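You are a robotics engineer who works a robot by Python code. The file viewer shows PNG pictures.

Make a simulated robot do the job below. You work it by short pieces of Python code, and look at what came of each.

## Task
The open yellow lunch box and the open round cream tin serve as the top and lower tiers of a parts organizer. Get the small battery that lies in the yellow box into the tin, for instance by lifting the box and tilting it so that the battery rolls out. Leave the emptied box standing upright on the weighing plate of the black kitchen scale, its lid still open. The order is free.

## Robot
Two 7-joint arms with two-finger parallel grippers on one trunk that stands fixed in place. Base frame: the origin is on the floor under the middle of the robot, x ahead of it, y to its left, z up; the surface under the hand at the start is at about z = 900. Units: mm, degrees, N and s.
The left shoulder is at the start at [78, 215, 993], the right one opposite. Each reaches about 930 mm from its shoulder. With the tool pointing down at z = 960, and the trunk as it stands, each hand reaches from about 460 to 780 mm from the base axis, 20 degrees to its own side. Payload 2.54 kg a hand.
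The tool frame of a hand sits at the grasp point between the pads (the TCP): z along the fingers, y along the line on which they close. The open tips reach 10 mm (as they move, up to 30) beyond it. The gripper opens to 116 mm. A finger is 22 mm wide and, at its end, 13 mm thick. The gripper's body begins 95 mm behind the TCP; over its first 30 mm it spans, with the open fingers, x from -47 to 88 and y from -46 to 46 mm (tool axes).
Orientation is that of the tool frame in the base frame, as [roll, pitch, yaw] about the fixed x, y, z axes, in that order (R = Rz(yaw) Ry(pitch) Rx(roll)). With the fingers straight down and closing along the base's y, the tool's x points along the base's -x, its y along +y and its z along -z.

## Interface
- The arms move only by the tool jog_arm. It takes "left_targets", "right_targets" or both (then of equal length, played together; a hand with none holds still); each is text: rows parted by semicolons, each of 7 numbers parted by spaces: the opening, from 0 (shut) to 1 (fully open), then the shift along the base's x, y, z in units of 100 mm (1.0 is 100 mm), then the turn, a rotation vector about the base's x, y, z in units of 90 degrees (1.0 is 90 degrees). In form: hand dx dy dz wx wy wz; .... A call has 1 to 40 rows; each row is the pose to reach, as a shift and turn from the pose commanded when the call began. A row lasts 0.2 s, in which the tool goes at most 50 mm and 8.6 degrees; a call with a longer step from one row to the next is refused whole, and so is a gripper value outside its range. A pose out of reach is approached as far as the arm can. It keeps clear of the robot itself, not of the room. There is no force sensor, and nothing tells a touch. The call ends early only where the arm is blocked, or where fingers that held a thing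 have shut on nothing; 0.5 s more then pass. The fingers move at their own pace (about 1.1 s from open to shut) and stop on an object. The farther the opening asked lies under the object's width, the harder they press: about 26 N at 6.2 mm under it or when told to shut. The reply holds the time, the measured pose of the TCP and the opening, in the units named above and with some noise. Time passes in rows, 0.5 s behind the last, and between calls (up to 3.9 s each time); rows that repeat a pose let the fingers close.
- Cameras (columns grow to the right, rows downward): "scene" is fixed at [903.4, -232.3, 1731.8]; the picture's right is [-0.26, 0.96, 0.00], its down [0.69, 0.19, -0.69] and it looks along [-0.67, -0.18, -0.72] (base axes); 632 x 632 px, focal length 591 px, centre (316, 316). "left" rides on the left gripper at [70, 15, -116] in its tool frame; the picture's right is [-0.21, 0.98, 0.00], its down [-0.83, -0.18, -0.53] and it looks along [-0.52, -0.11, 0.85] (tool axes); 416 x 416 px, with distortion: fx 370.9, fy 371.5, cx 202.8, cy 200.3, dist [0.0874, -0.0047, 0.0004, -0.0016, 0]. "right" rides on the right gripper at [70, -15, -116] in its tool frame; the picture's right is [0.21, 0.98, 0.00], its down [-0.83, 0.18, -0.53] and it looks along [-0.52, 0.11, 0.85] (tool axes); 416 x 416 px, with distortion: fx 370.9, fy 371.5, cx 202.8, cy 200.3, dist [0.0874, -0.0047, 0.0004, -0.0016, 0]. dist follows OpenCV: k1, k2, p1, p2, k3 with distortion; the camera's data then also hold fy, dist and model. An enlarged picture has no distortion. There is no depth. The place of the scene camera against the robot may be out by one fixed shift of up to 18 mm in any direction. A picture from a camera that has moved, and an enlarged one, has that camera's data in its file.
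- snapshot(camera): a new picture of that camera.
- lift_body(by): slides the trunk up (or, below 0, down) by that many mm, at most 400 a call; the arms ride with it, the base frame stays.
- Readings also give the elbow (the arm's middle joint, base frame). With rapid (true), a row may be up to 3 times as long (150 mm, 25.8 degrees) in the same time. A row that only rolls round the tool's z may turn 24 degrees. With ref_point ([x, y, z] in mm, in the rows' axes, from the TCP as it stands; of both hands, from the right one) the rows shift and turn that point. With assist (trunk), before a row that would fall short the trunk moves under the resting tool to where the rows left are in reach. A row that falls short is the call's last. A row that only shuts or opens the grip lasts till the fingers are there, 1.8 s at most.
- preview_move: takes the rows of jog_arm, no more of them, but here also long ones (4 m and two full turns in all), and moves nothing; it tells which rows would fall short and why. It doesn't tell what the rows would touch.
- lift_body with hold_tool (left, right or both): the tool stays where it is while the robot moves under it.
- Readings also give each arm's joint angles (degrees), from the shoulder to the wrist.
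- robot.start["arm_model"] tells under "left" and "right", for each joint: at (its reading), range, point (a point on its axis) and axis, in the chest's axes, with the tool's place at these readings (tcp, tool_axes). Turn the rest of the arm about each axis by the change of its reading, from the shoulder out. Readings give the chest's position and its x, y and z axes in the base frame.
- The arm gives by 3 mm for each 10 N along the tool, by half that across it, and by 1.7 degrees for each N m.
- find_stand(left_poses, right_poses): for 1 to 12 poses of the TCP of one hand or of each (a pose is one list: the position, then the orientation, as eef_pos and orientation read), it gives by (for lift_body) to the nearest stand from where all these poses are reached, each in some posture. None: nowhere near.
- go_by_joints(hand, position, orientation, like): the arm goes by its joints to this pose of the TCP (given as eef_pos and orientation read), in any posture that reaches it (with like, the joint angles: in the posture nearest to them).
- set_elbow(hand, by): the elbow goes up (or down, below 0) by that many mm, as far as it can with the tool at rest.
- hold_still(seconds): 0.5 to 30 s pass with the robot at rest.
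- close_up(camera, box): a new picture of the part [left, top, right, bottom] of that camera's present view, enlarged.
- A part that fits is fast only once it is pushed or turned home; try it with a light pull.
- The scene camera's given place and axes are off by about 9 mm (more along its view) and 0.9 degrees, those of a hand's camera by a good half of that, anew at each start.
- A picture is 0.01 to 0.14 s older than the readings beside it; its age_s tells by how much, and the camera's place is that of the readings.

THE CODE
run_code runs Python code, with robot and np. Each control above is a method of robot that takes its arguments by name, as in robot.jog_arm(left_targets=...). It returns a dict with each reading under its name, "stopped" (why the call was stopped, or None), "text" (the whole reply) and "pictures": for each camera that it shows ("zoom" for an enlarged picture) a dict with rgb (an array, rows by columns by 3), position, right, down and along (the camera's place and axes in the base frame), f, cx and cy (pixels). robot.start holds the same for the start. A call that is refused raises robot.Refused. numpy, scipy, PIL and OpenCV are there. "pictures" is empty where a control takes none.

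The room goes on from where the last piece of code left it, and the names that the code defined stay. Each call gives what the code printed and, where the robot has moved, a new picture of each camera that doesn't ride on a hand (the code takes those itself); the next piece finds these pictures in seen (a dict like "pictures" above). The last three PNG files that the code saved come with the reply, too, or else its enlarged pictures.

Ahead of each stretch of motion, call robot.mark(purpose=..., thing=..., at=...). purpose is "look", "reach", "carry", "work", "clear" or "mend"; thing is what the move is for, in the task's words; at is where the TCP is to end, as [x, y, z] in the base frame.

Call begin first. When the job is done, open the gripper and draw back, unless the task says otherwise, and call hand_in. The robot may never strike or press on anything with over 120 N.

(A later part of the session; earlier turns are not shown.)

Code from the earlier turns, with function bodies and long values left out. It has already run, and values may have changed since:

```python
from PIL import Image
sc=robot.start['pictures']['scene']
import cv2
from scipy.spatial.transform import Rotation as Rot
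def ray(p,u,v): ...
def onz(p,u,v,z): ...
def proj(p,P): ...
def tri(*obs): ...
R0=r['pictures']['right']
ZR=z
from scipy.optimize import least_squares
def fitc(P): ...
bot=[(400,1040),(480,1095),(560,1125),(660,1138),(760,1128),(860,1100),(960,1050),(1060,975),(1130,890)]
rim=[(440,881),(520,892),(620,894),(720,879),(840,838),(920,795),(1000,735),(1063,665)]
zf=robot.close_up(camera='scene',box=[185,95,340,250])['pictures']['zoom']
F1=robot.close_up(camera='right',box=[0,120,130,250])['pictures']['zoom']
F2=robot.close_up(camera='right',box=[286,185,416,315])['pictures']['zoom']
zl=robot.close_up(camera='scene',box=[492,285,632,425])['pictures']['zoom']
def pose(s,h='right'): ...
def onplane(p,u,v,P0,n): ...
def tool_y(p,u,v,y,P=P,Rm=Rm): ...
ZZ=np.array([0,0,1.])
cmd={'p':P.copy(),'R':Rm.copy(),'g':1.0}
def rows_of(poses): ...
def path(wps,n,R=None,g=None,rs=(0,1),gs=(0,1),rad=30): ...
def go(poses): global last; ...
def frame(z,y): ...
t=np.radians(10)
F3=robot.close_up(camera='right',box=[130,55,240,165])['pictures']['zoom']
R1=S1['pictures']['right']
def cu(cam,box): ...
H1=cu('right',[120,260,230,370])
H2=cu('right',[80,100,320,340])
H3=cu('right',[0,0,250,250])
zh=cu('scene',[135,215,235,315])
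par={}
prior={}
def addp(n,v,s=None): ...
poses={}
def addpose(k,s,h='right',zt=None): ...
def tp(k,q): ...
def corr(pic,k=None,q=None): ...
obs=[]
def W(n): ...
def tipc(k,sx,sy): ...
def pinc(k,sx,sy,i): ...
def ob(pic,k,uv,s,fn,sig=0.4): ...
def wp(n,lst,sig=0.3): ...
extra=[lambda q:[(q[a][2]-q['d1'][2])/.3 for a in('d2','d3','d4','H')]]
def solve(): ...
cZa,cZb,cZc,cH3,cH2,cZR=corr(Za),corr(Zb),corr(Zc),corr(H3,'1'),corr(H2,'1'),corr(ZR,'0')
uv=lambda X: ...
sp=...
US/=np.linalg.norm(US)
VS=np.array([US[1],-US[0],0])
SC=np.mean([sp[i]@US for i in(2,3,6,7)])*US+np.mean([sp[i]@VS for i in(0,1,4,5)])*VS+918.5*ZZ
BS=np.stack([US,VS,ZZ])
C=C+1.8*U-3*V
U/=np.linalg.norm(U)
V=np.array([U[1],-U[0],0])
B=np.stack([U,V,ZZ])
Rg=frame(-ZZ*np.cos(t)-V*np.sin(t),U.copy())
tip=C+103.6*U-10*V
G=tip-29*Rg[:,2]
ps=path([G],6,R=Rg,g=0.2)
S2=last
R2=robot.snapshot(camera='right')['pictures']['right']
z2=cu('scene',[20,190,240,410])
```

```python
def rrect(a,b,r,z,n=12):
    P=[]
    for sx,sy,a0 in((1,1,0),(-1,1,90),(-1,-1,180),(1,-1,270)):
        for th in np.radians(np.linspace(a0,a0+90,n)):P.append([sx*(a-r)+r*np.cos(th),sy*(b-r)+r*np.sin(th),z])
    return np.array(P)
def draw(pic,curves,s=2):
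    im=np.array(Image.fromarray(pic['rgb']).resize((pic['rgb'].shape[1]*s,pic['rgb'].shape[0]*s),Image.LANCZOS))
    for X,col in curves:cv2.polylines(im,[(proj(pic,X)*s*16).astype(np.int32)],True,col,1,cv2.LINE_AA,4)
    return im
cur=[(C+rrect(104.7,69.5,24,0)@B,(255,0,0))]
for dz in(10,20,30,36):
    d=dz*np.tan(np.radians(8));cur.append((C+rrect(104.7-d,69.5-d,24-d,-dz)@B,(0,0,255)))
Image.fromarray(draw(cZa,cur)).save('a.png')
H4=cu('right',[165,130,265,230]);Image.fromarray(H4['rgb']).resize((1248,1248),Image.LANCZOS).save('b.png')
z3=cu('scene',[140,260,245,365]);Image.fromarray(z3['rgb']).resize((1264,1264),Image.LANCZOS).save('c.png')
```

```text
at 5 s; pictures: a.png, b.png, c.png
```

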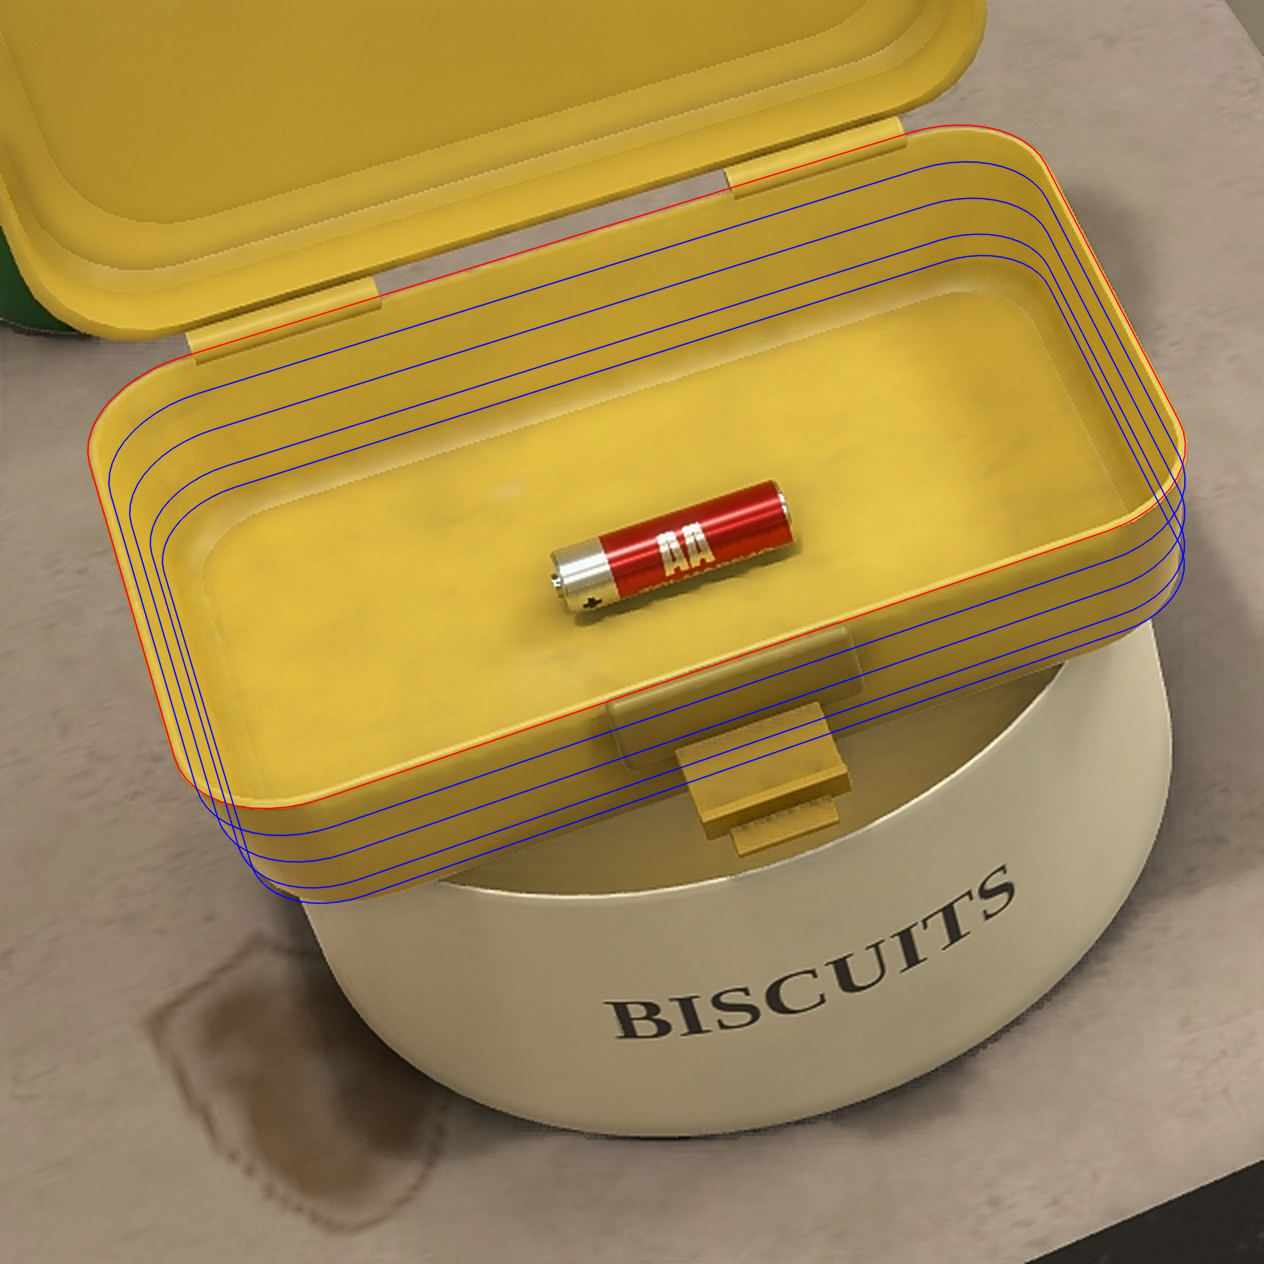

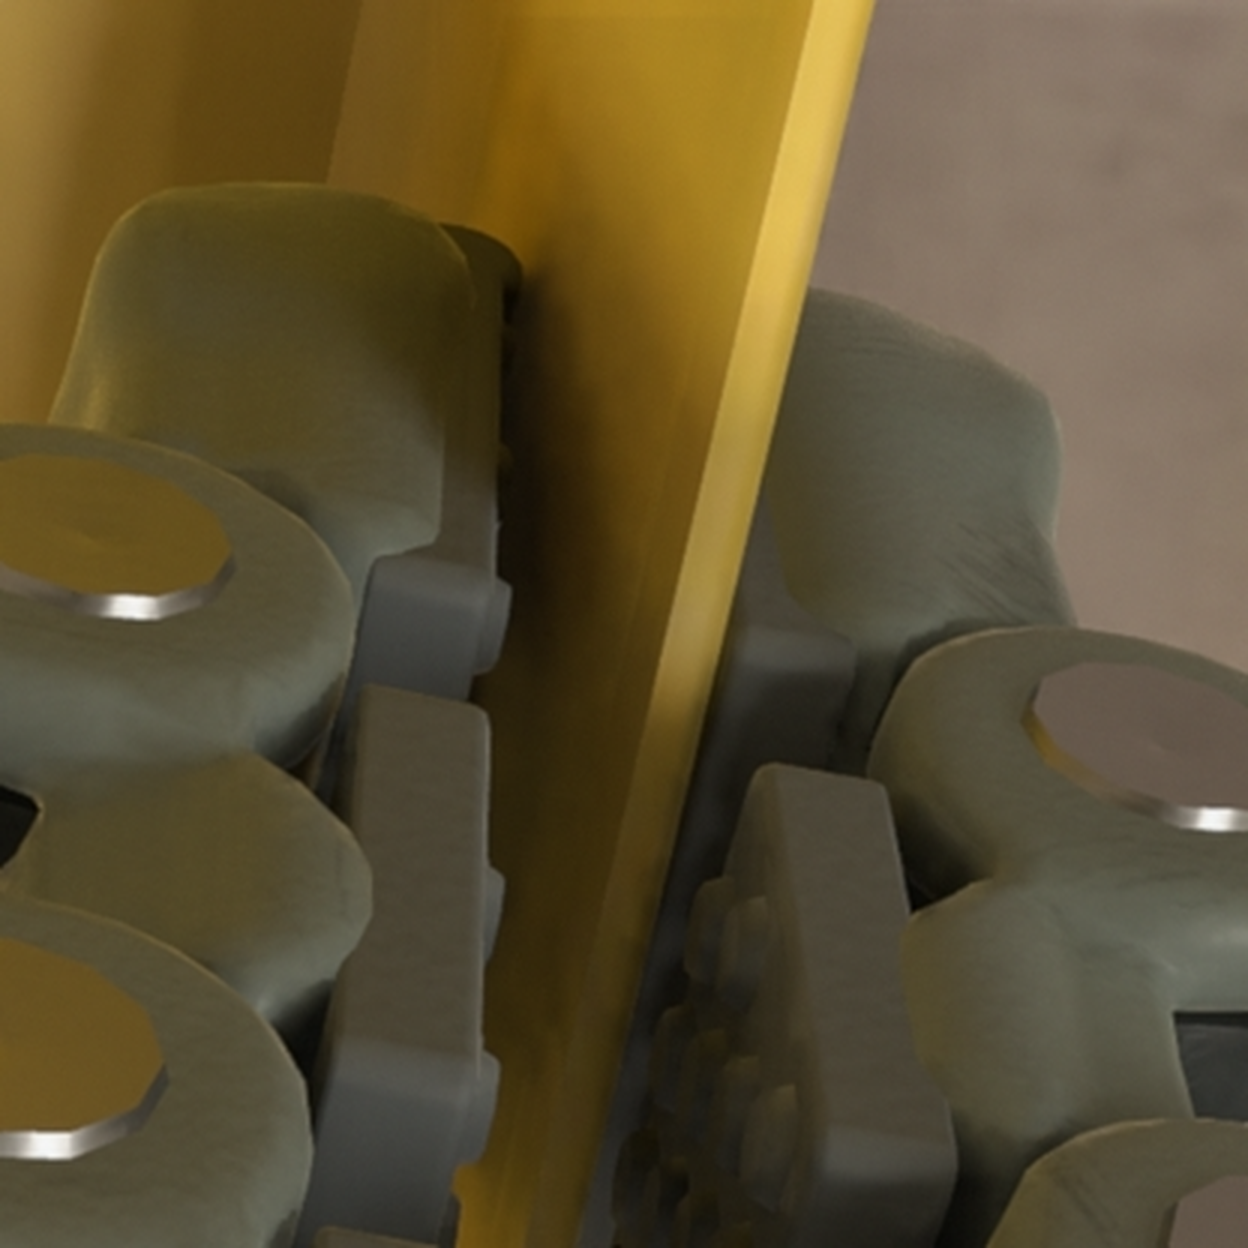

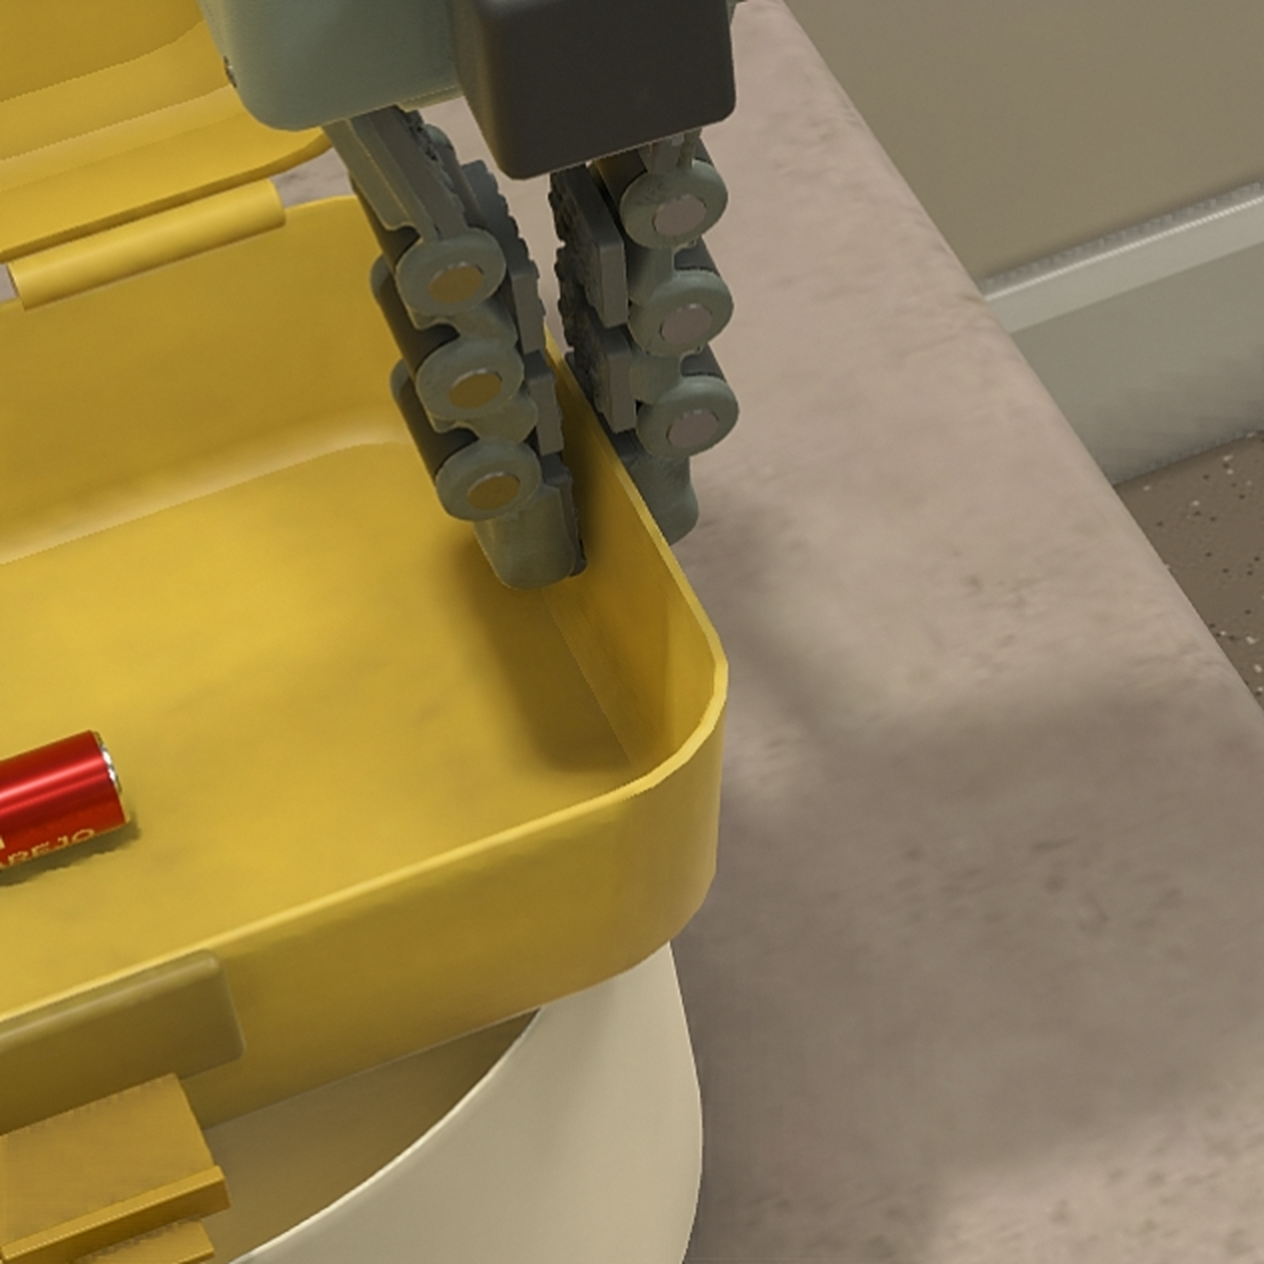

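```python
rv=lambda a,d:Rot.from_rotvec(np.array(a)*d,degrees=True).as_matrix()
piv=G+17*Rg[:,2]
ps=[]
for a,h in[(3,0),(7.5,1),(10.3,4),(10.8,11),(10.8,19),(10.8,23)]:
    Rk=rv(U,0.2*h/23)@rv(V,-a)@Rg
    ps.append((piv-2*U*a/10.8+h*ZZ-17*Rk[:,2],Rk,0.0))
CT=SC-20*US+2*VS+41*ZZ
approx=CT+BS.T@(B@(ps[-1][0]-23*ZZ-C));print(approx)
robot.mark(purpose='carry',thing='yellow lunch box',at=approx.tolist())
go(ps);S3=last
R3=robot.snapshot(camera='right')['pictures']['right']
Image.fromarray(R3['rgb']).resize((1248,1248),Image.LANCZOS).save('b.png')
z4=cu('scene',[10,175,240,405])
def boxcur(C,B):
    return [(C+rrect(104.7,69.5,24,0)@B,(255,0,0)),(C+rrect(98.4,63.2,18,-36)@B,(0,0,255))]
Image.fromarray(draw(corr(z4),boxcur(C+23*ZZ,B))).save('c.png')
```

```text
[ 411.5 -458.8  962.4]
stopped None t 6.3 pos [ 249.8 -635.8 1055.3] err [ 0.8 -0.3  3. ] rot err [-0.  -0.  -0.1] gap 2.8 [154.5, 0.3, 95.2, 96.0, 24.7, 67.3, 50.8]
at 6 s; pictures: scene, b.png, c.png
```

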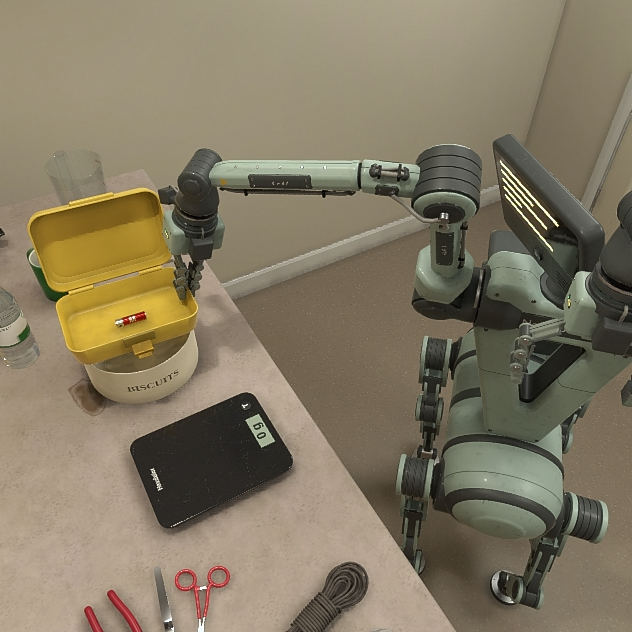

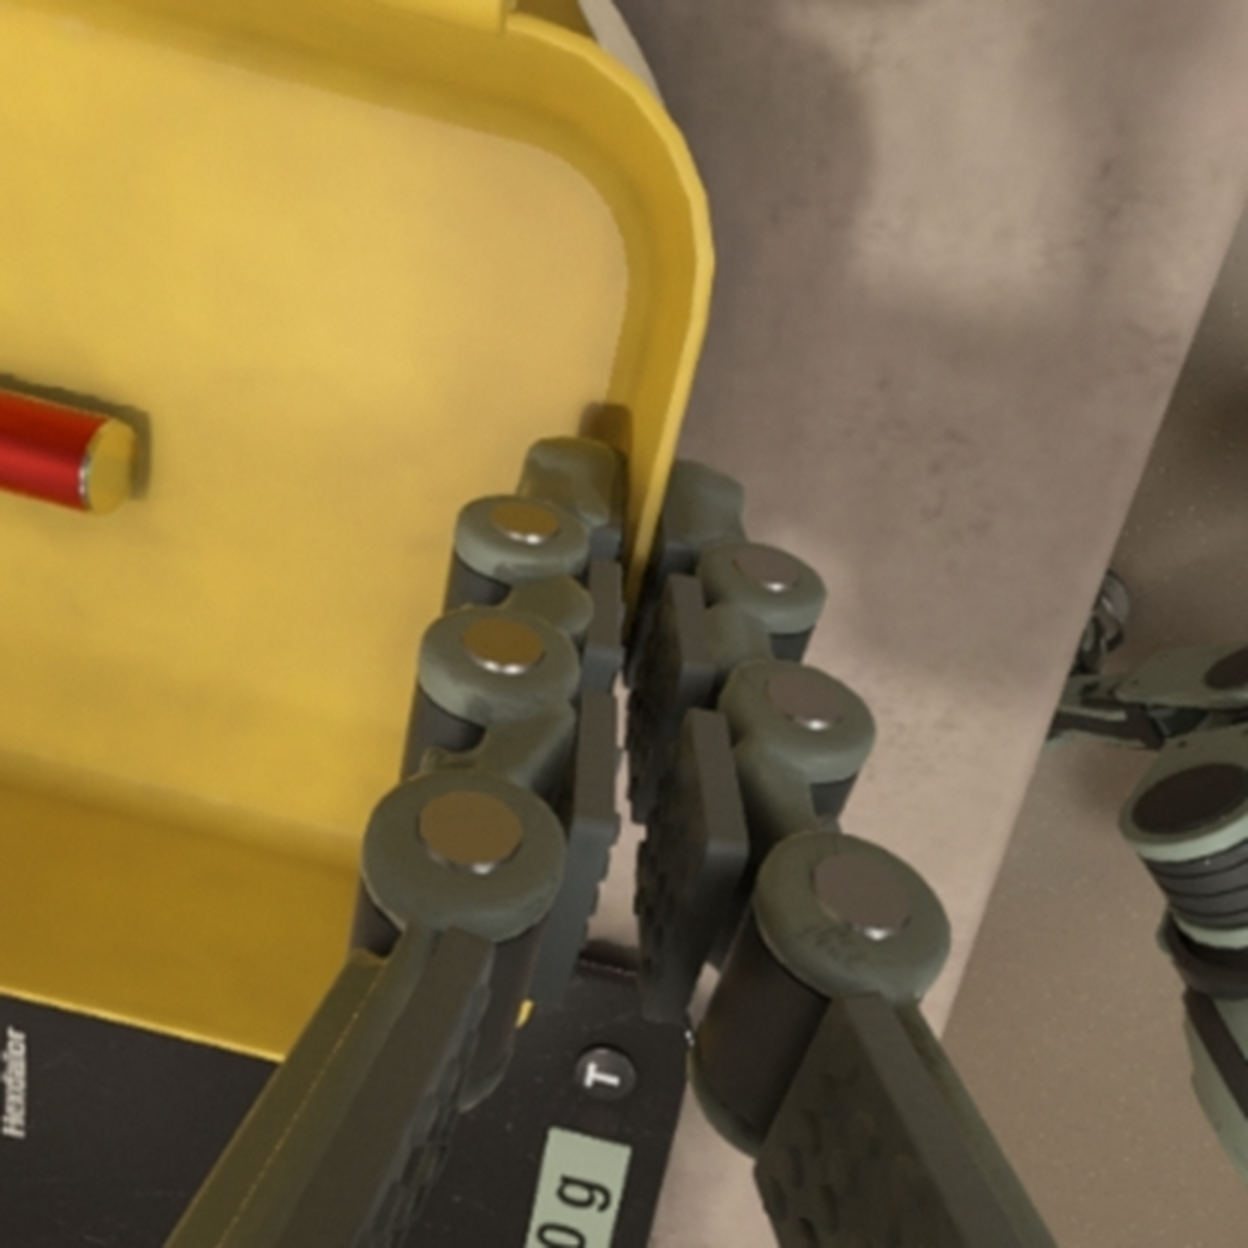

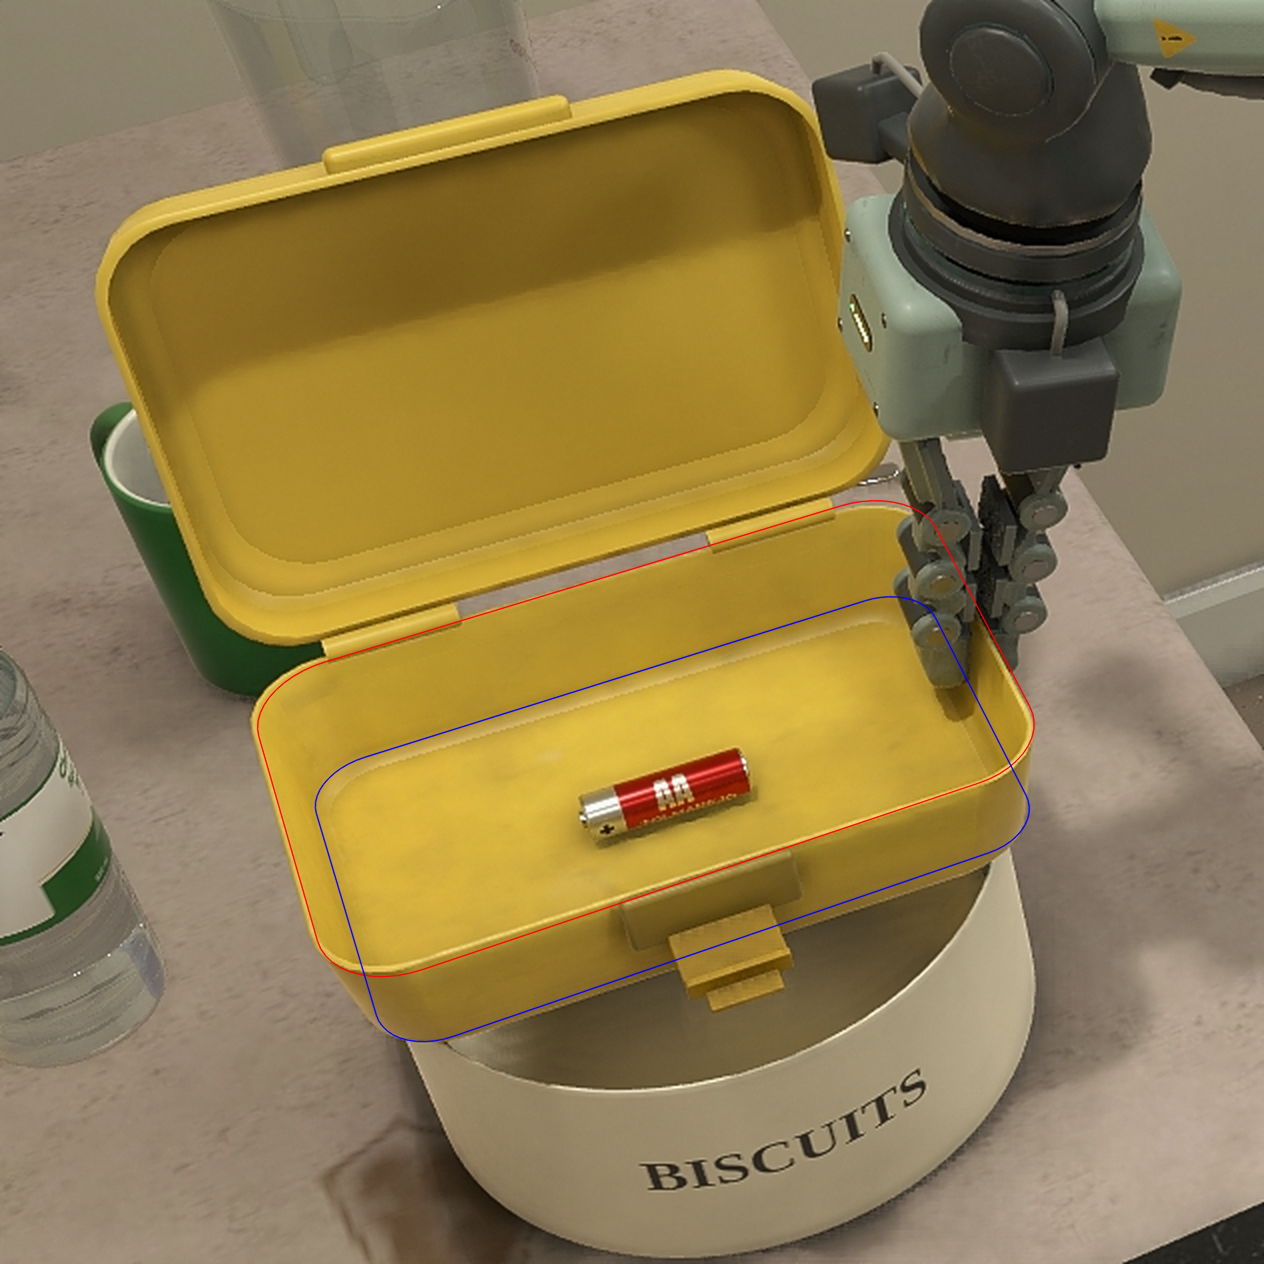

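```python
def tcp_from(pic):
    A=np.stack([pic['right'],pic['down'],pic['along']],1);A0=np.stack([R1['right'],R1['down'],R1['along']],1)
    p1,Rr1,_=poses['1'];D=A@np.linalg.inv(A0)
    return pic['position']+D@(p1-R1['position']),Rot.from_matrix(D@Rr1).as_matrix()
print(tcp_from(R3)[0],cmd['p'],S3['chest position'],S2['chest position'])
def segd(P,x):
    a=P;b=np.roll(P,-1,0);d=b-a;tt=np.clip(((x-a)*d).sum(1)/((d*d).sum(1)+1e-9),0,1)
    e=x-(a+tt[:,None]*d);i=np.argmin((e*e).sum(1));return (d[i,0]*e[i,1]-d[i,1]*e[i,0])/np.linalg.norm(d[i])
def fitbox(C0,B0,O):
    rr=rrect(104.7,69.2,24.5,0)[:,:2];fl=rrect(93,57.2,14,0)[:,:2]
    def res(x):
        Cc=C0+x[:3]@B0;Bb=B0@Rot.from_rotvec(x[3:]@B0,degrees=True).as_matrix().T;r=[]
        for pic,s,kind,L in O:
            for u,v in L:
                X=Bb@(onplane(pic,u/s,v/s,Cc+Bb[2]*(0 if kind=='rim' else -37.4),Bb[2])-Cc)
                r.append(segd(rr if kind=='rim' else fl,X[:2]))
        return np.r_[r,x*0.02]
    s=least_squares(res,np.zeros(6));x=s.x;print('box fit',np.round(x,2).tolist(),np.abs(s.fun).max())
    return C0+x[:3]@B0,B0@Rot.from_rotvec(x[3:]@B0,degrees=True).as_matrix().T
fitbox(C,B,[(cZa,2,'rim',[(92,470),(176,760),(310,803),(1135,522),(1185,430),(1042,158),(920,131),(190,356)]),(cZa,2,'fl',[(205,590),(262,790),(1042,330),(1120,510),(260,515),(950,291)]),(cH3,2,'rim',[(776,60),(638,680),(168,740),(458,783)]),(cH3,2,'fl',[(670,110),(576,580),(8,550),(268,598)])])
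C3,B3=fitbox(C+23*ZZ,B,[(corr(z4),2,'rim',[(252,725),(316,940),(420,968),(990,786),(1030,708),(845,508),(470,615),(700,548),(315,659)]),(corr(R3,'x'),3,'rim',[(713,268),(660,515),(2,993),(280,1064),(530,12),(640,78)]),(corr(R3,'x'),3,'fl',[(626,290),(608,400),(530,147),(100,42),(350,853),(20,762)])])
```

```text
[ 250.8 -636.5 1053.6] [ 249.  -635.5 1052.3] [48.5, -0.5, 993.0] [48.3, -0.2, 992.7]
box fit [-0.01, 1.53, 0.49, -0.07, 0.1, -0.17] 1.4963747912197363
box fit [-0.38, 5.2, 4.51, 0.31, -1.37, 0.23] 2.3700725833728598
at 6 s; pictures: none, as the robot has not moved
```

```python
R3b=robot.snapshot(camera='right')['pictures']['right'];print(tcp_from(R3b)[0],Rot.from_matrix(tcp_from(R3b)[1]@cmd['R'].T).as_rotvec(degrees=True))
z4b=cu('scene',[10,175,240,405])
def boxcur(C,B):
    return [(C+rrect(104.7,69.2,24.5,0)@B,(255,0,0)),(C+rrect(93,57.2,14,-37.4)@B,(0,0,255))]
Image.fromarray(draw(corr(R3b,'x'),boxcur(C3,B3),3)).save('b.png')
Image.fromarray(draw(corr(z4b),boxcur(C3,B3))).save('c.png')
```

```text
[ 250.8 -636.5 1053.6] [ 0.1  0.  -0.2]
at 6 s; pictures: b.png, c.png
```

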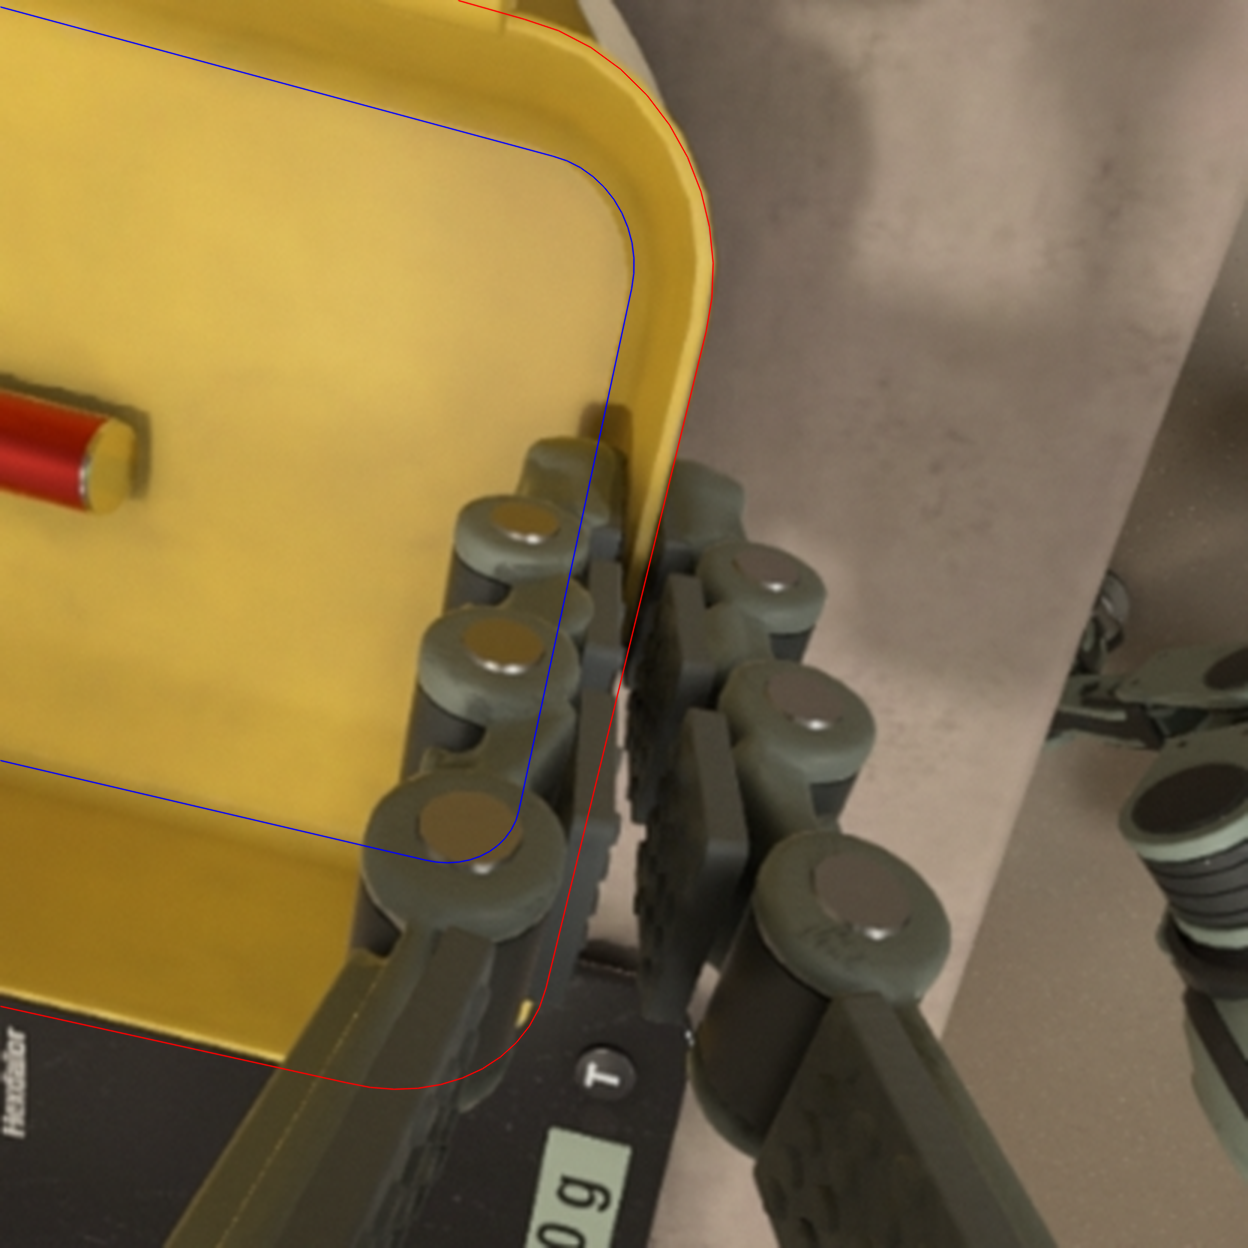

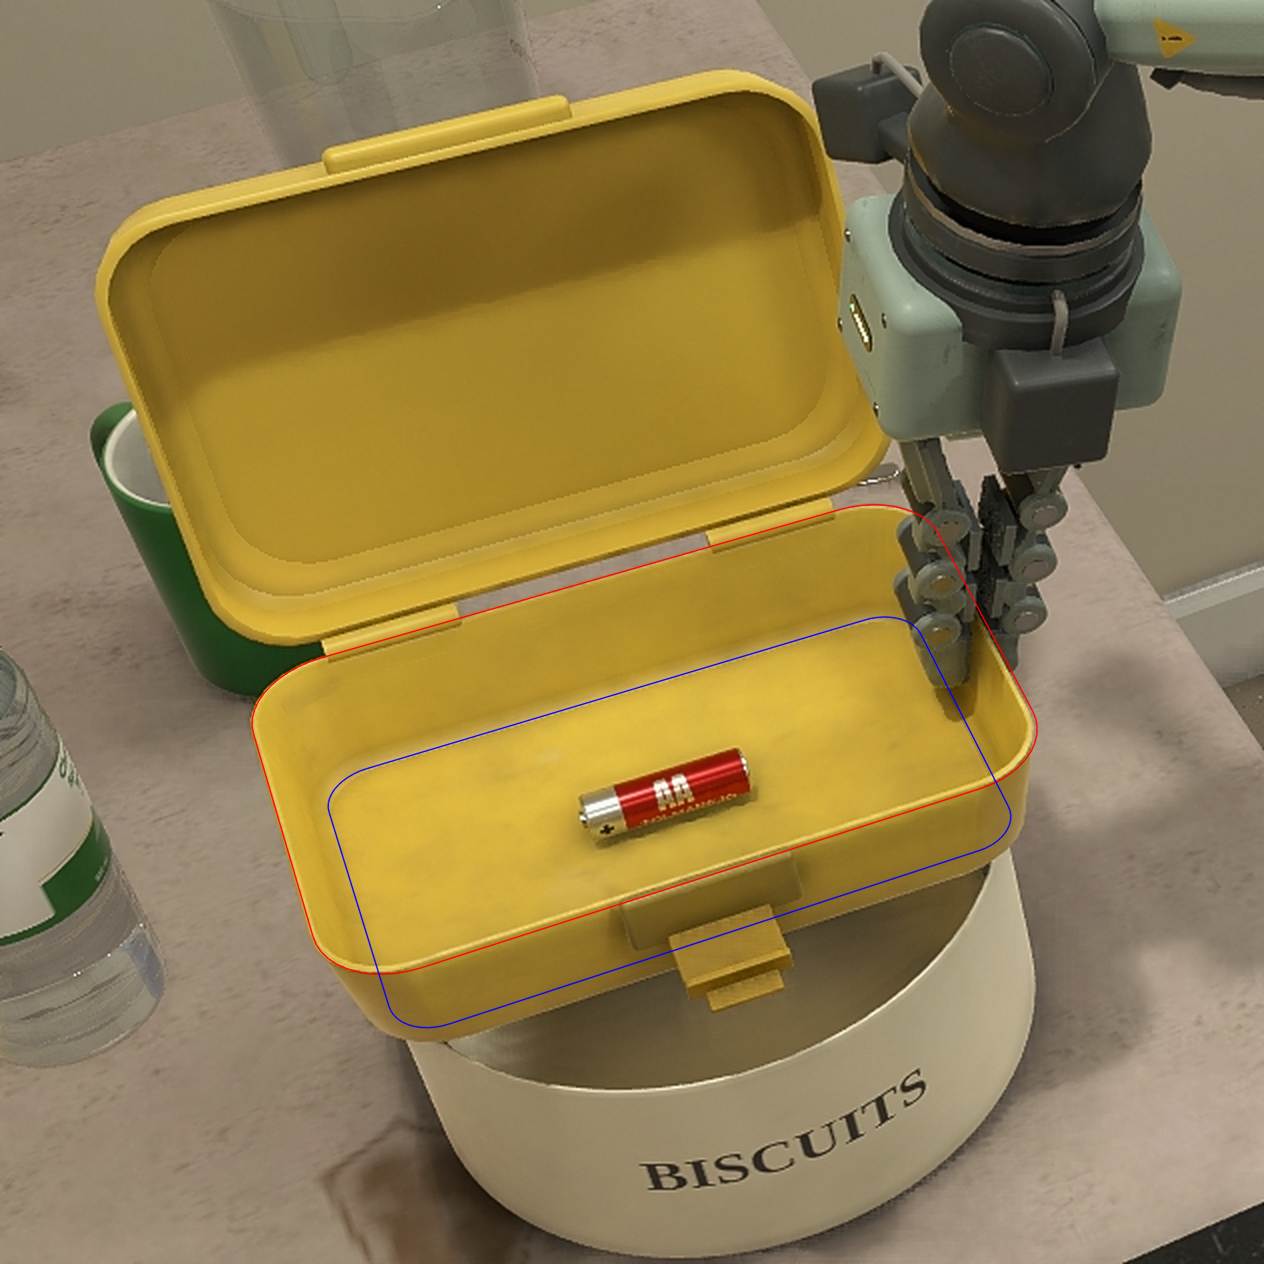

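```python
Cn=C+2.5*V+25.8*ZZ;Bn=B@rv(V,-1.0).T
CT=SC-19*US+2*VS+40.8*ZZ
D=BS.T@Bn
Pt=CT+D@(cmd['p']-Cn);Rt=D@cmd['R']
print(Pt,Rot.from_matrix(D).as_rotvec(degrees=True))
above=Pt.copy();above[2]=cmd['p'][2]
ps=path([above,Pt],20,R=Rt,rs=(0,0.7),rad=60)
pv=robot.preview_move(right_targets=rows_of(ps))['text'];print(pv)
if 'every row is in reach' in pv:
    robot.mark(purpose='carry',thing='yellow lunch box',at=Pt.tolist())
    go(ps);S4=last
    R4=robot.snapshot(camera='right')['pictures']['right'];print(tcp_from(R4)[0])
    Image.fromarray(draw(corr(R4,'x'),boxcur(CT,BS),3)).save('b.png')
    z5=cu('scene',[70,300,320,550])
    Image.fromarray(draw(corr(z5),boxcur(CT,BS))).save('c.png')
```

```text
[ 409.  -459.9  961.2] [0.7 0.7 2.9]
every row is in reach
stopped None t 11.7 pos [ 410.5 -460.8  962.7] err [ 1.5 -0.9  1.5] rot err [-0.1 -0.3 -0.1] gap 3.0 [96.5, -22.6, 62.9, 109.9, 73.4, 101.0, 43.2]
[ 410.1 -460.1  963.3]
at 12 s; pictures: scene, b.png, c.png
```

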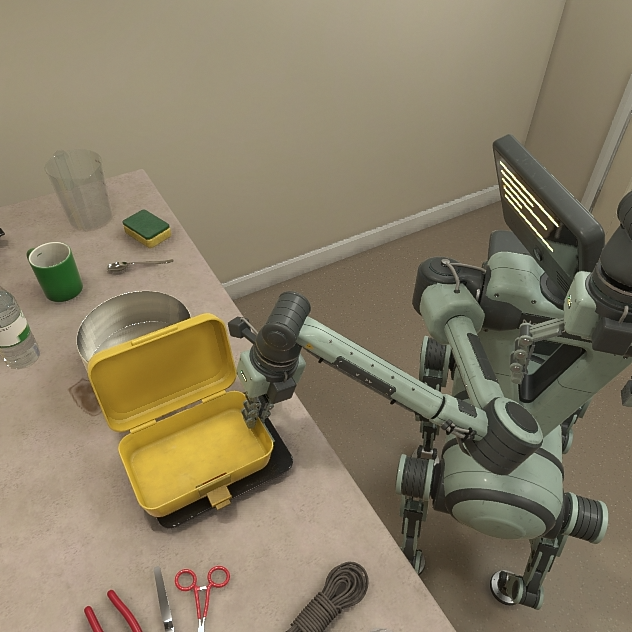

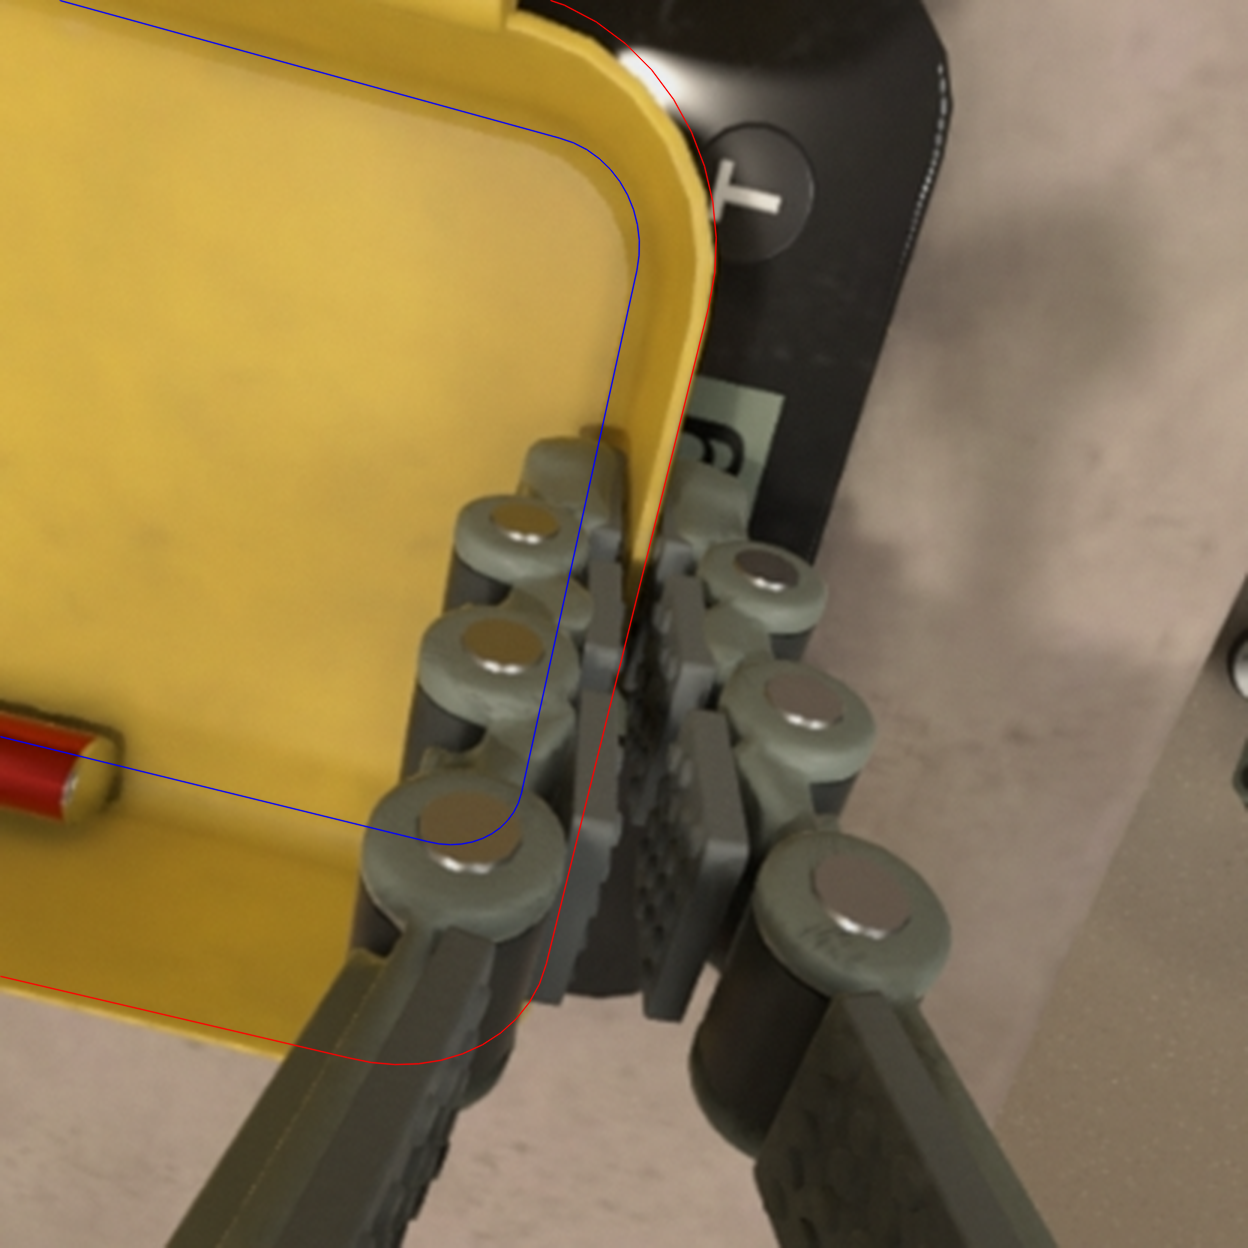

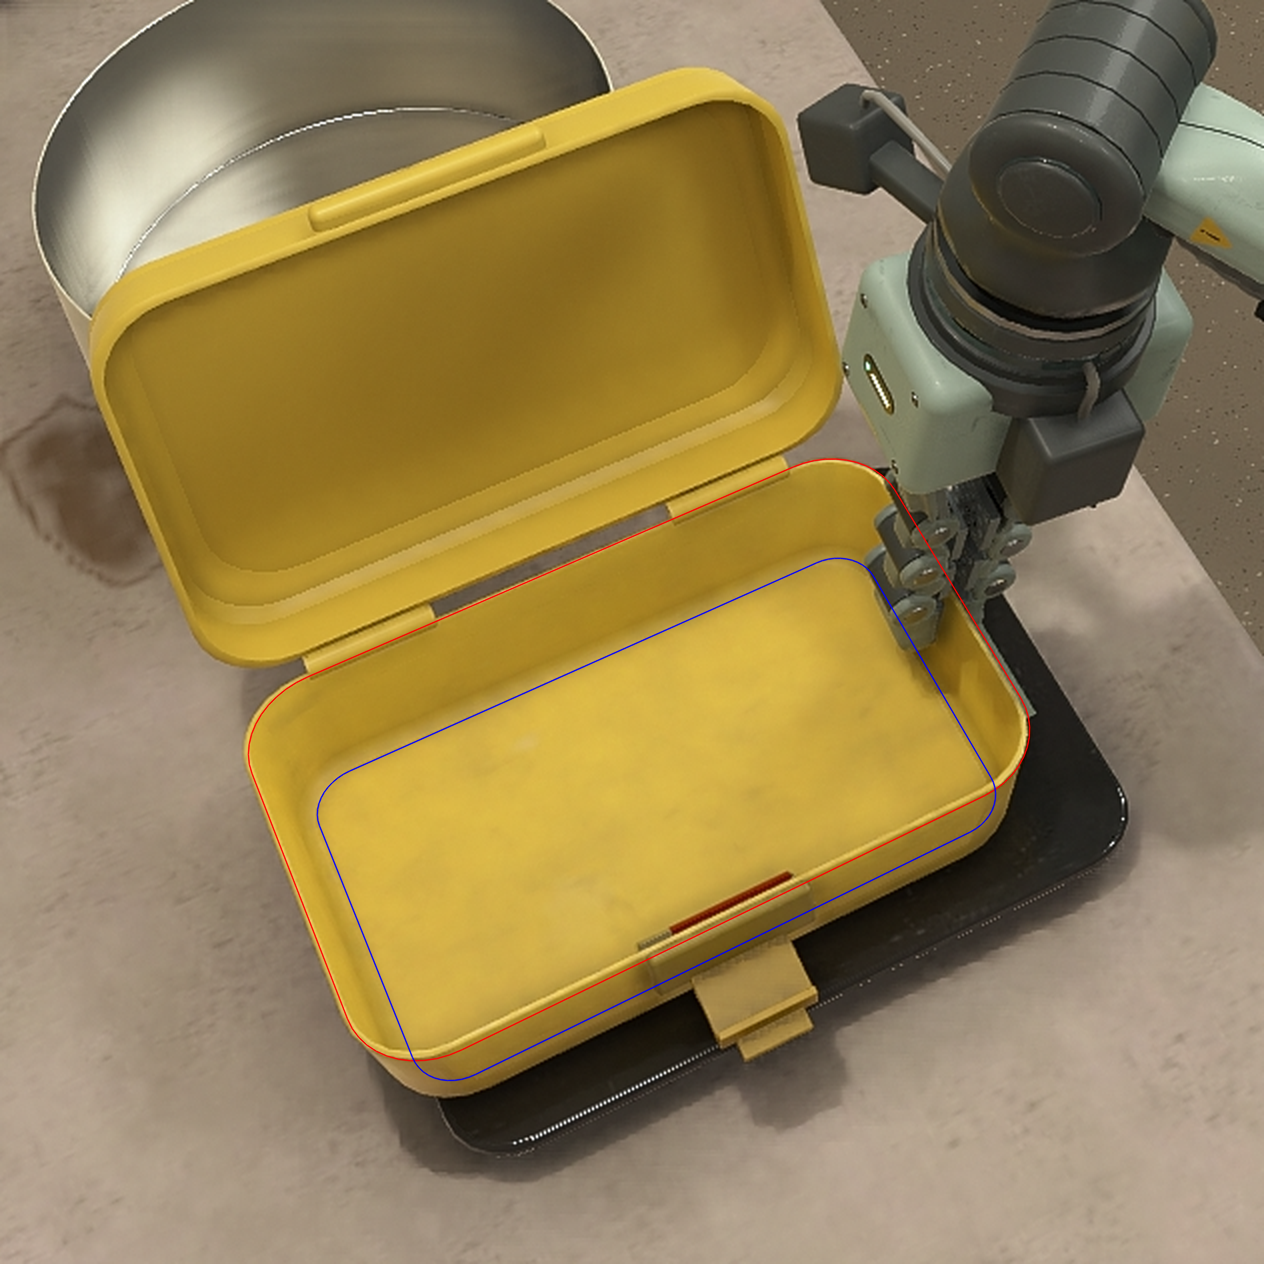

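```python
H5=cu('right',[190,20,340,170]);H6=cu('right',[0,210,150,360])
Image.fromarray(np.hstack([H5['rgb'],H6['rgb']])).resize((1664,832),Image.LANCZOS).save('a.png')
z6=cu('scene',[180,410,290,520]);Image.fromarray(z6['rgb']).resize((1264,1264),Image.LANCZOS).save('b.png')
cR4=corr(R4,'x')
print('T',onz(cR4,779/3,204/3,920.7),par['T'],'d2',onz(cR4,783/3,395/3,918.5),par['d2'])
for zz in(928,930,932):print(BS@(onz(cR4,88/3,778/3,zz)-CT))
C4,B4=fitbox(CT,BS,[(corr(z5),2,'rim',[(245,760),(347,1025),(455,1046),(995,785),(1026,705),(800,464),(440,615),(665,518),(300,677)]),(cR4,3,'rim',[(715,268),(661,515),(2,992),(280,1059),(530,12),(640,76)]),(cR4,3,'fl',[(626,290),(608,400),(530,147),(100,42),(350,853)])])
print(S4['right_elbow'],S4['chest position'])
```

```text
T [ 371.4 -490.5  920.7] [ 371.5 -491.8  920.7] d2 [ 383.4 -467.5  918.5] [ 383.1 -468.9  918.5]
[ 22.2  57.3 -31.3]
[ 23.3  55.8 -29.3]
[ 24.4  54.3 -27.3]
box fit [-0.21, 0.93, 3.0, -0.7, -0.26, -0.27] 2.064614987970657
[406.0, -96.1, 1037.7] [48.3, -0.4, 992.3]
at 12 s; pictures: a.png, b.png
```

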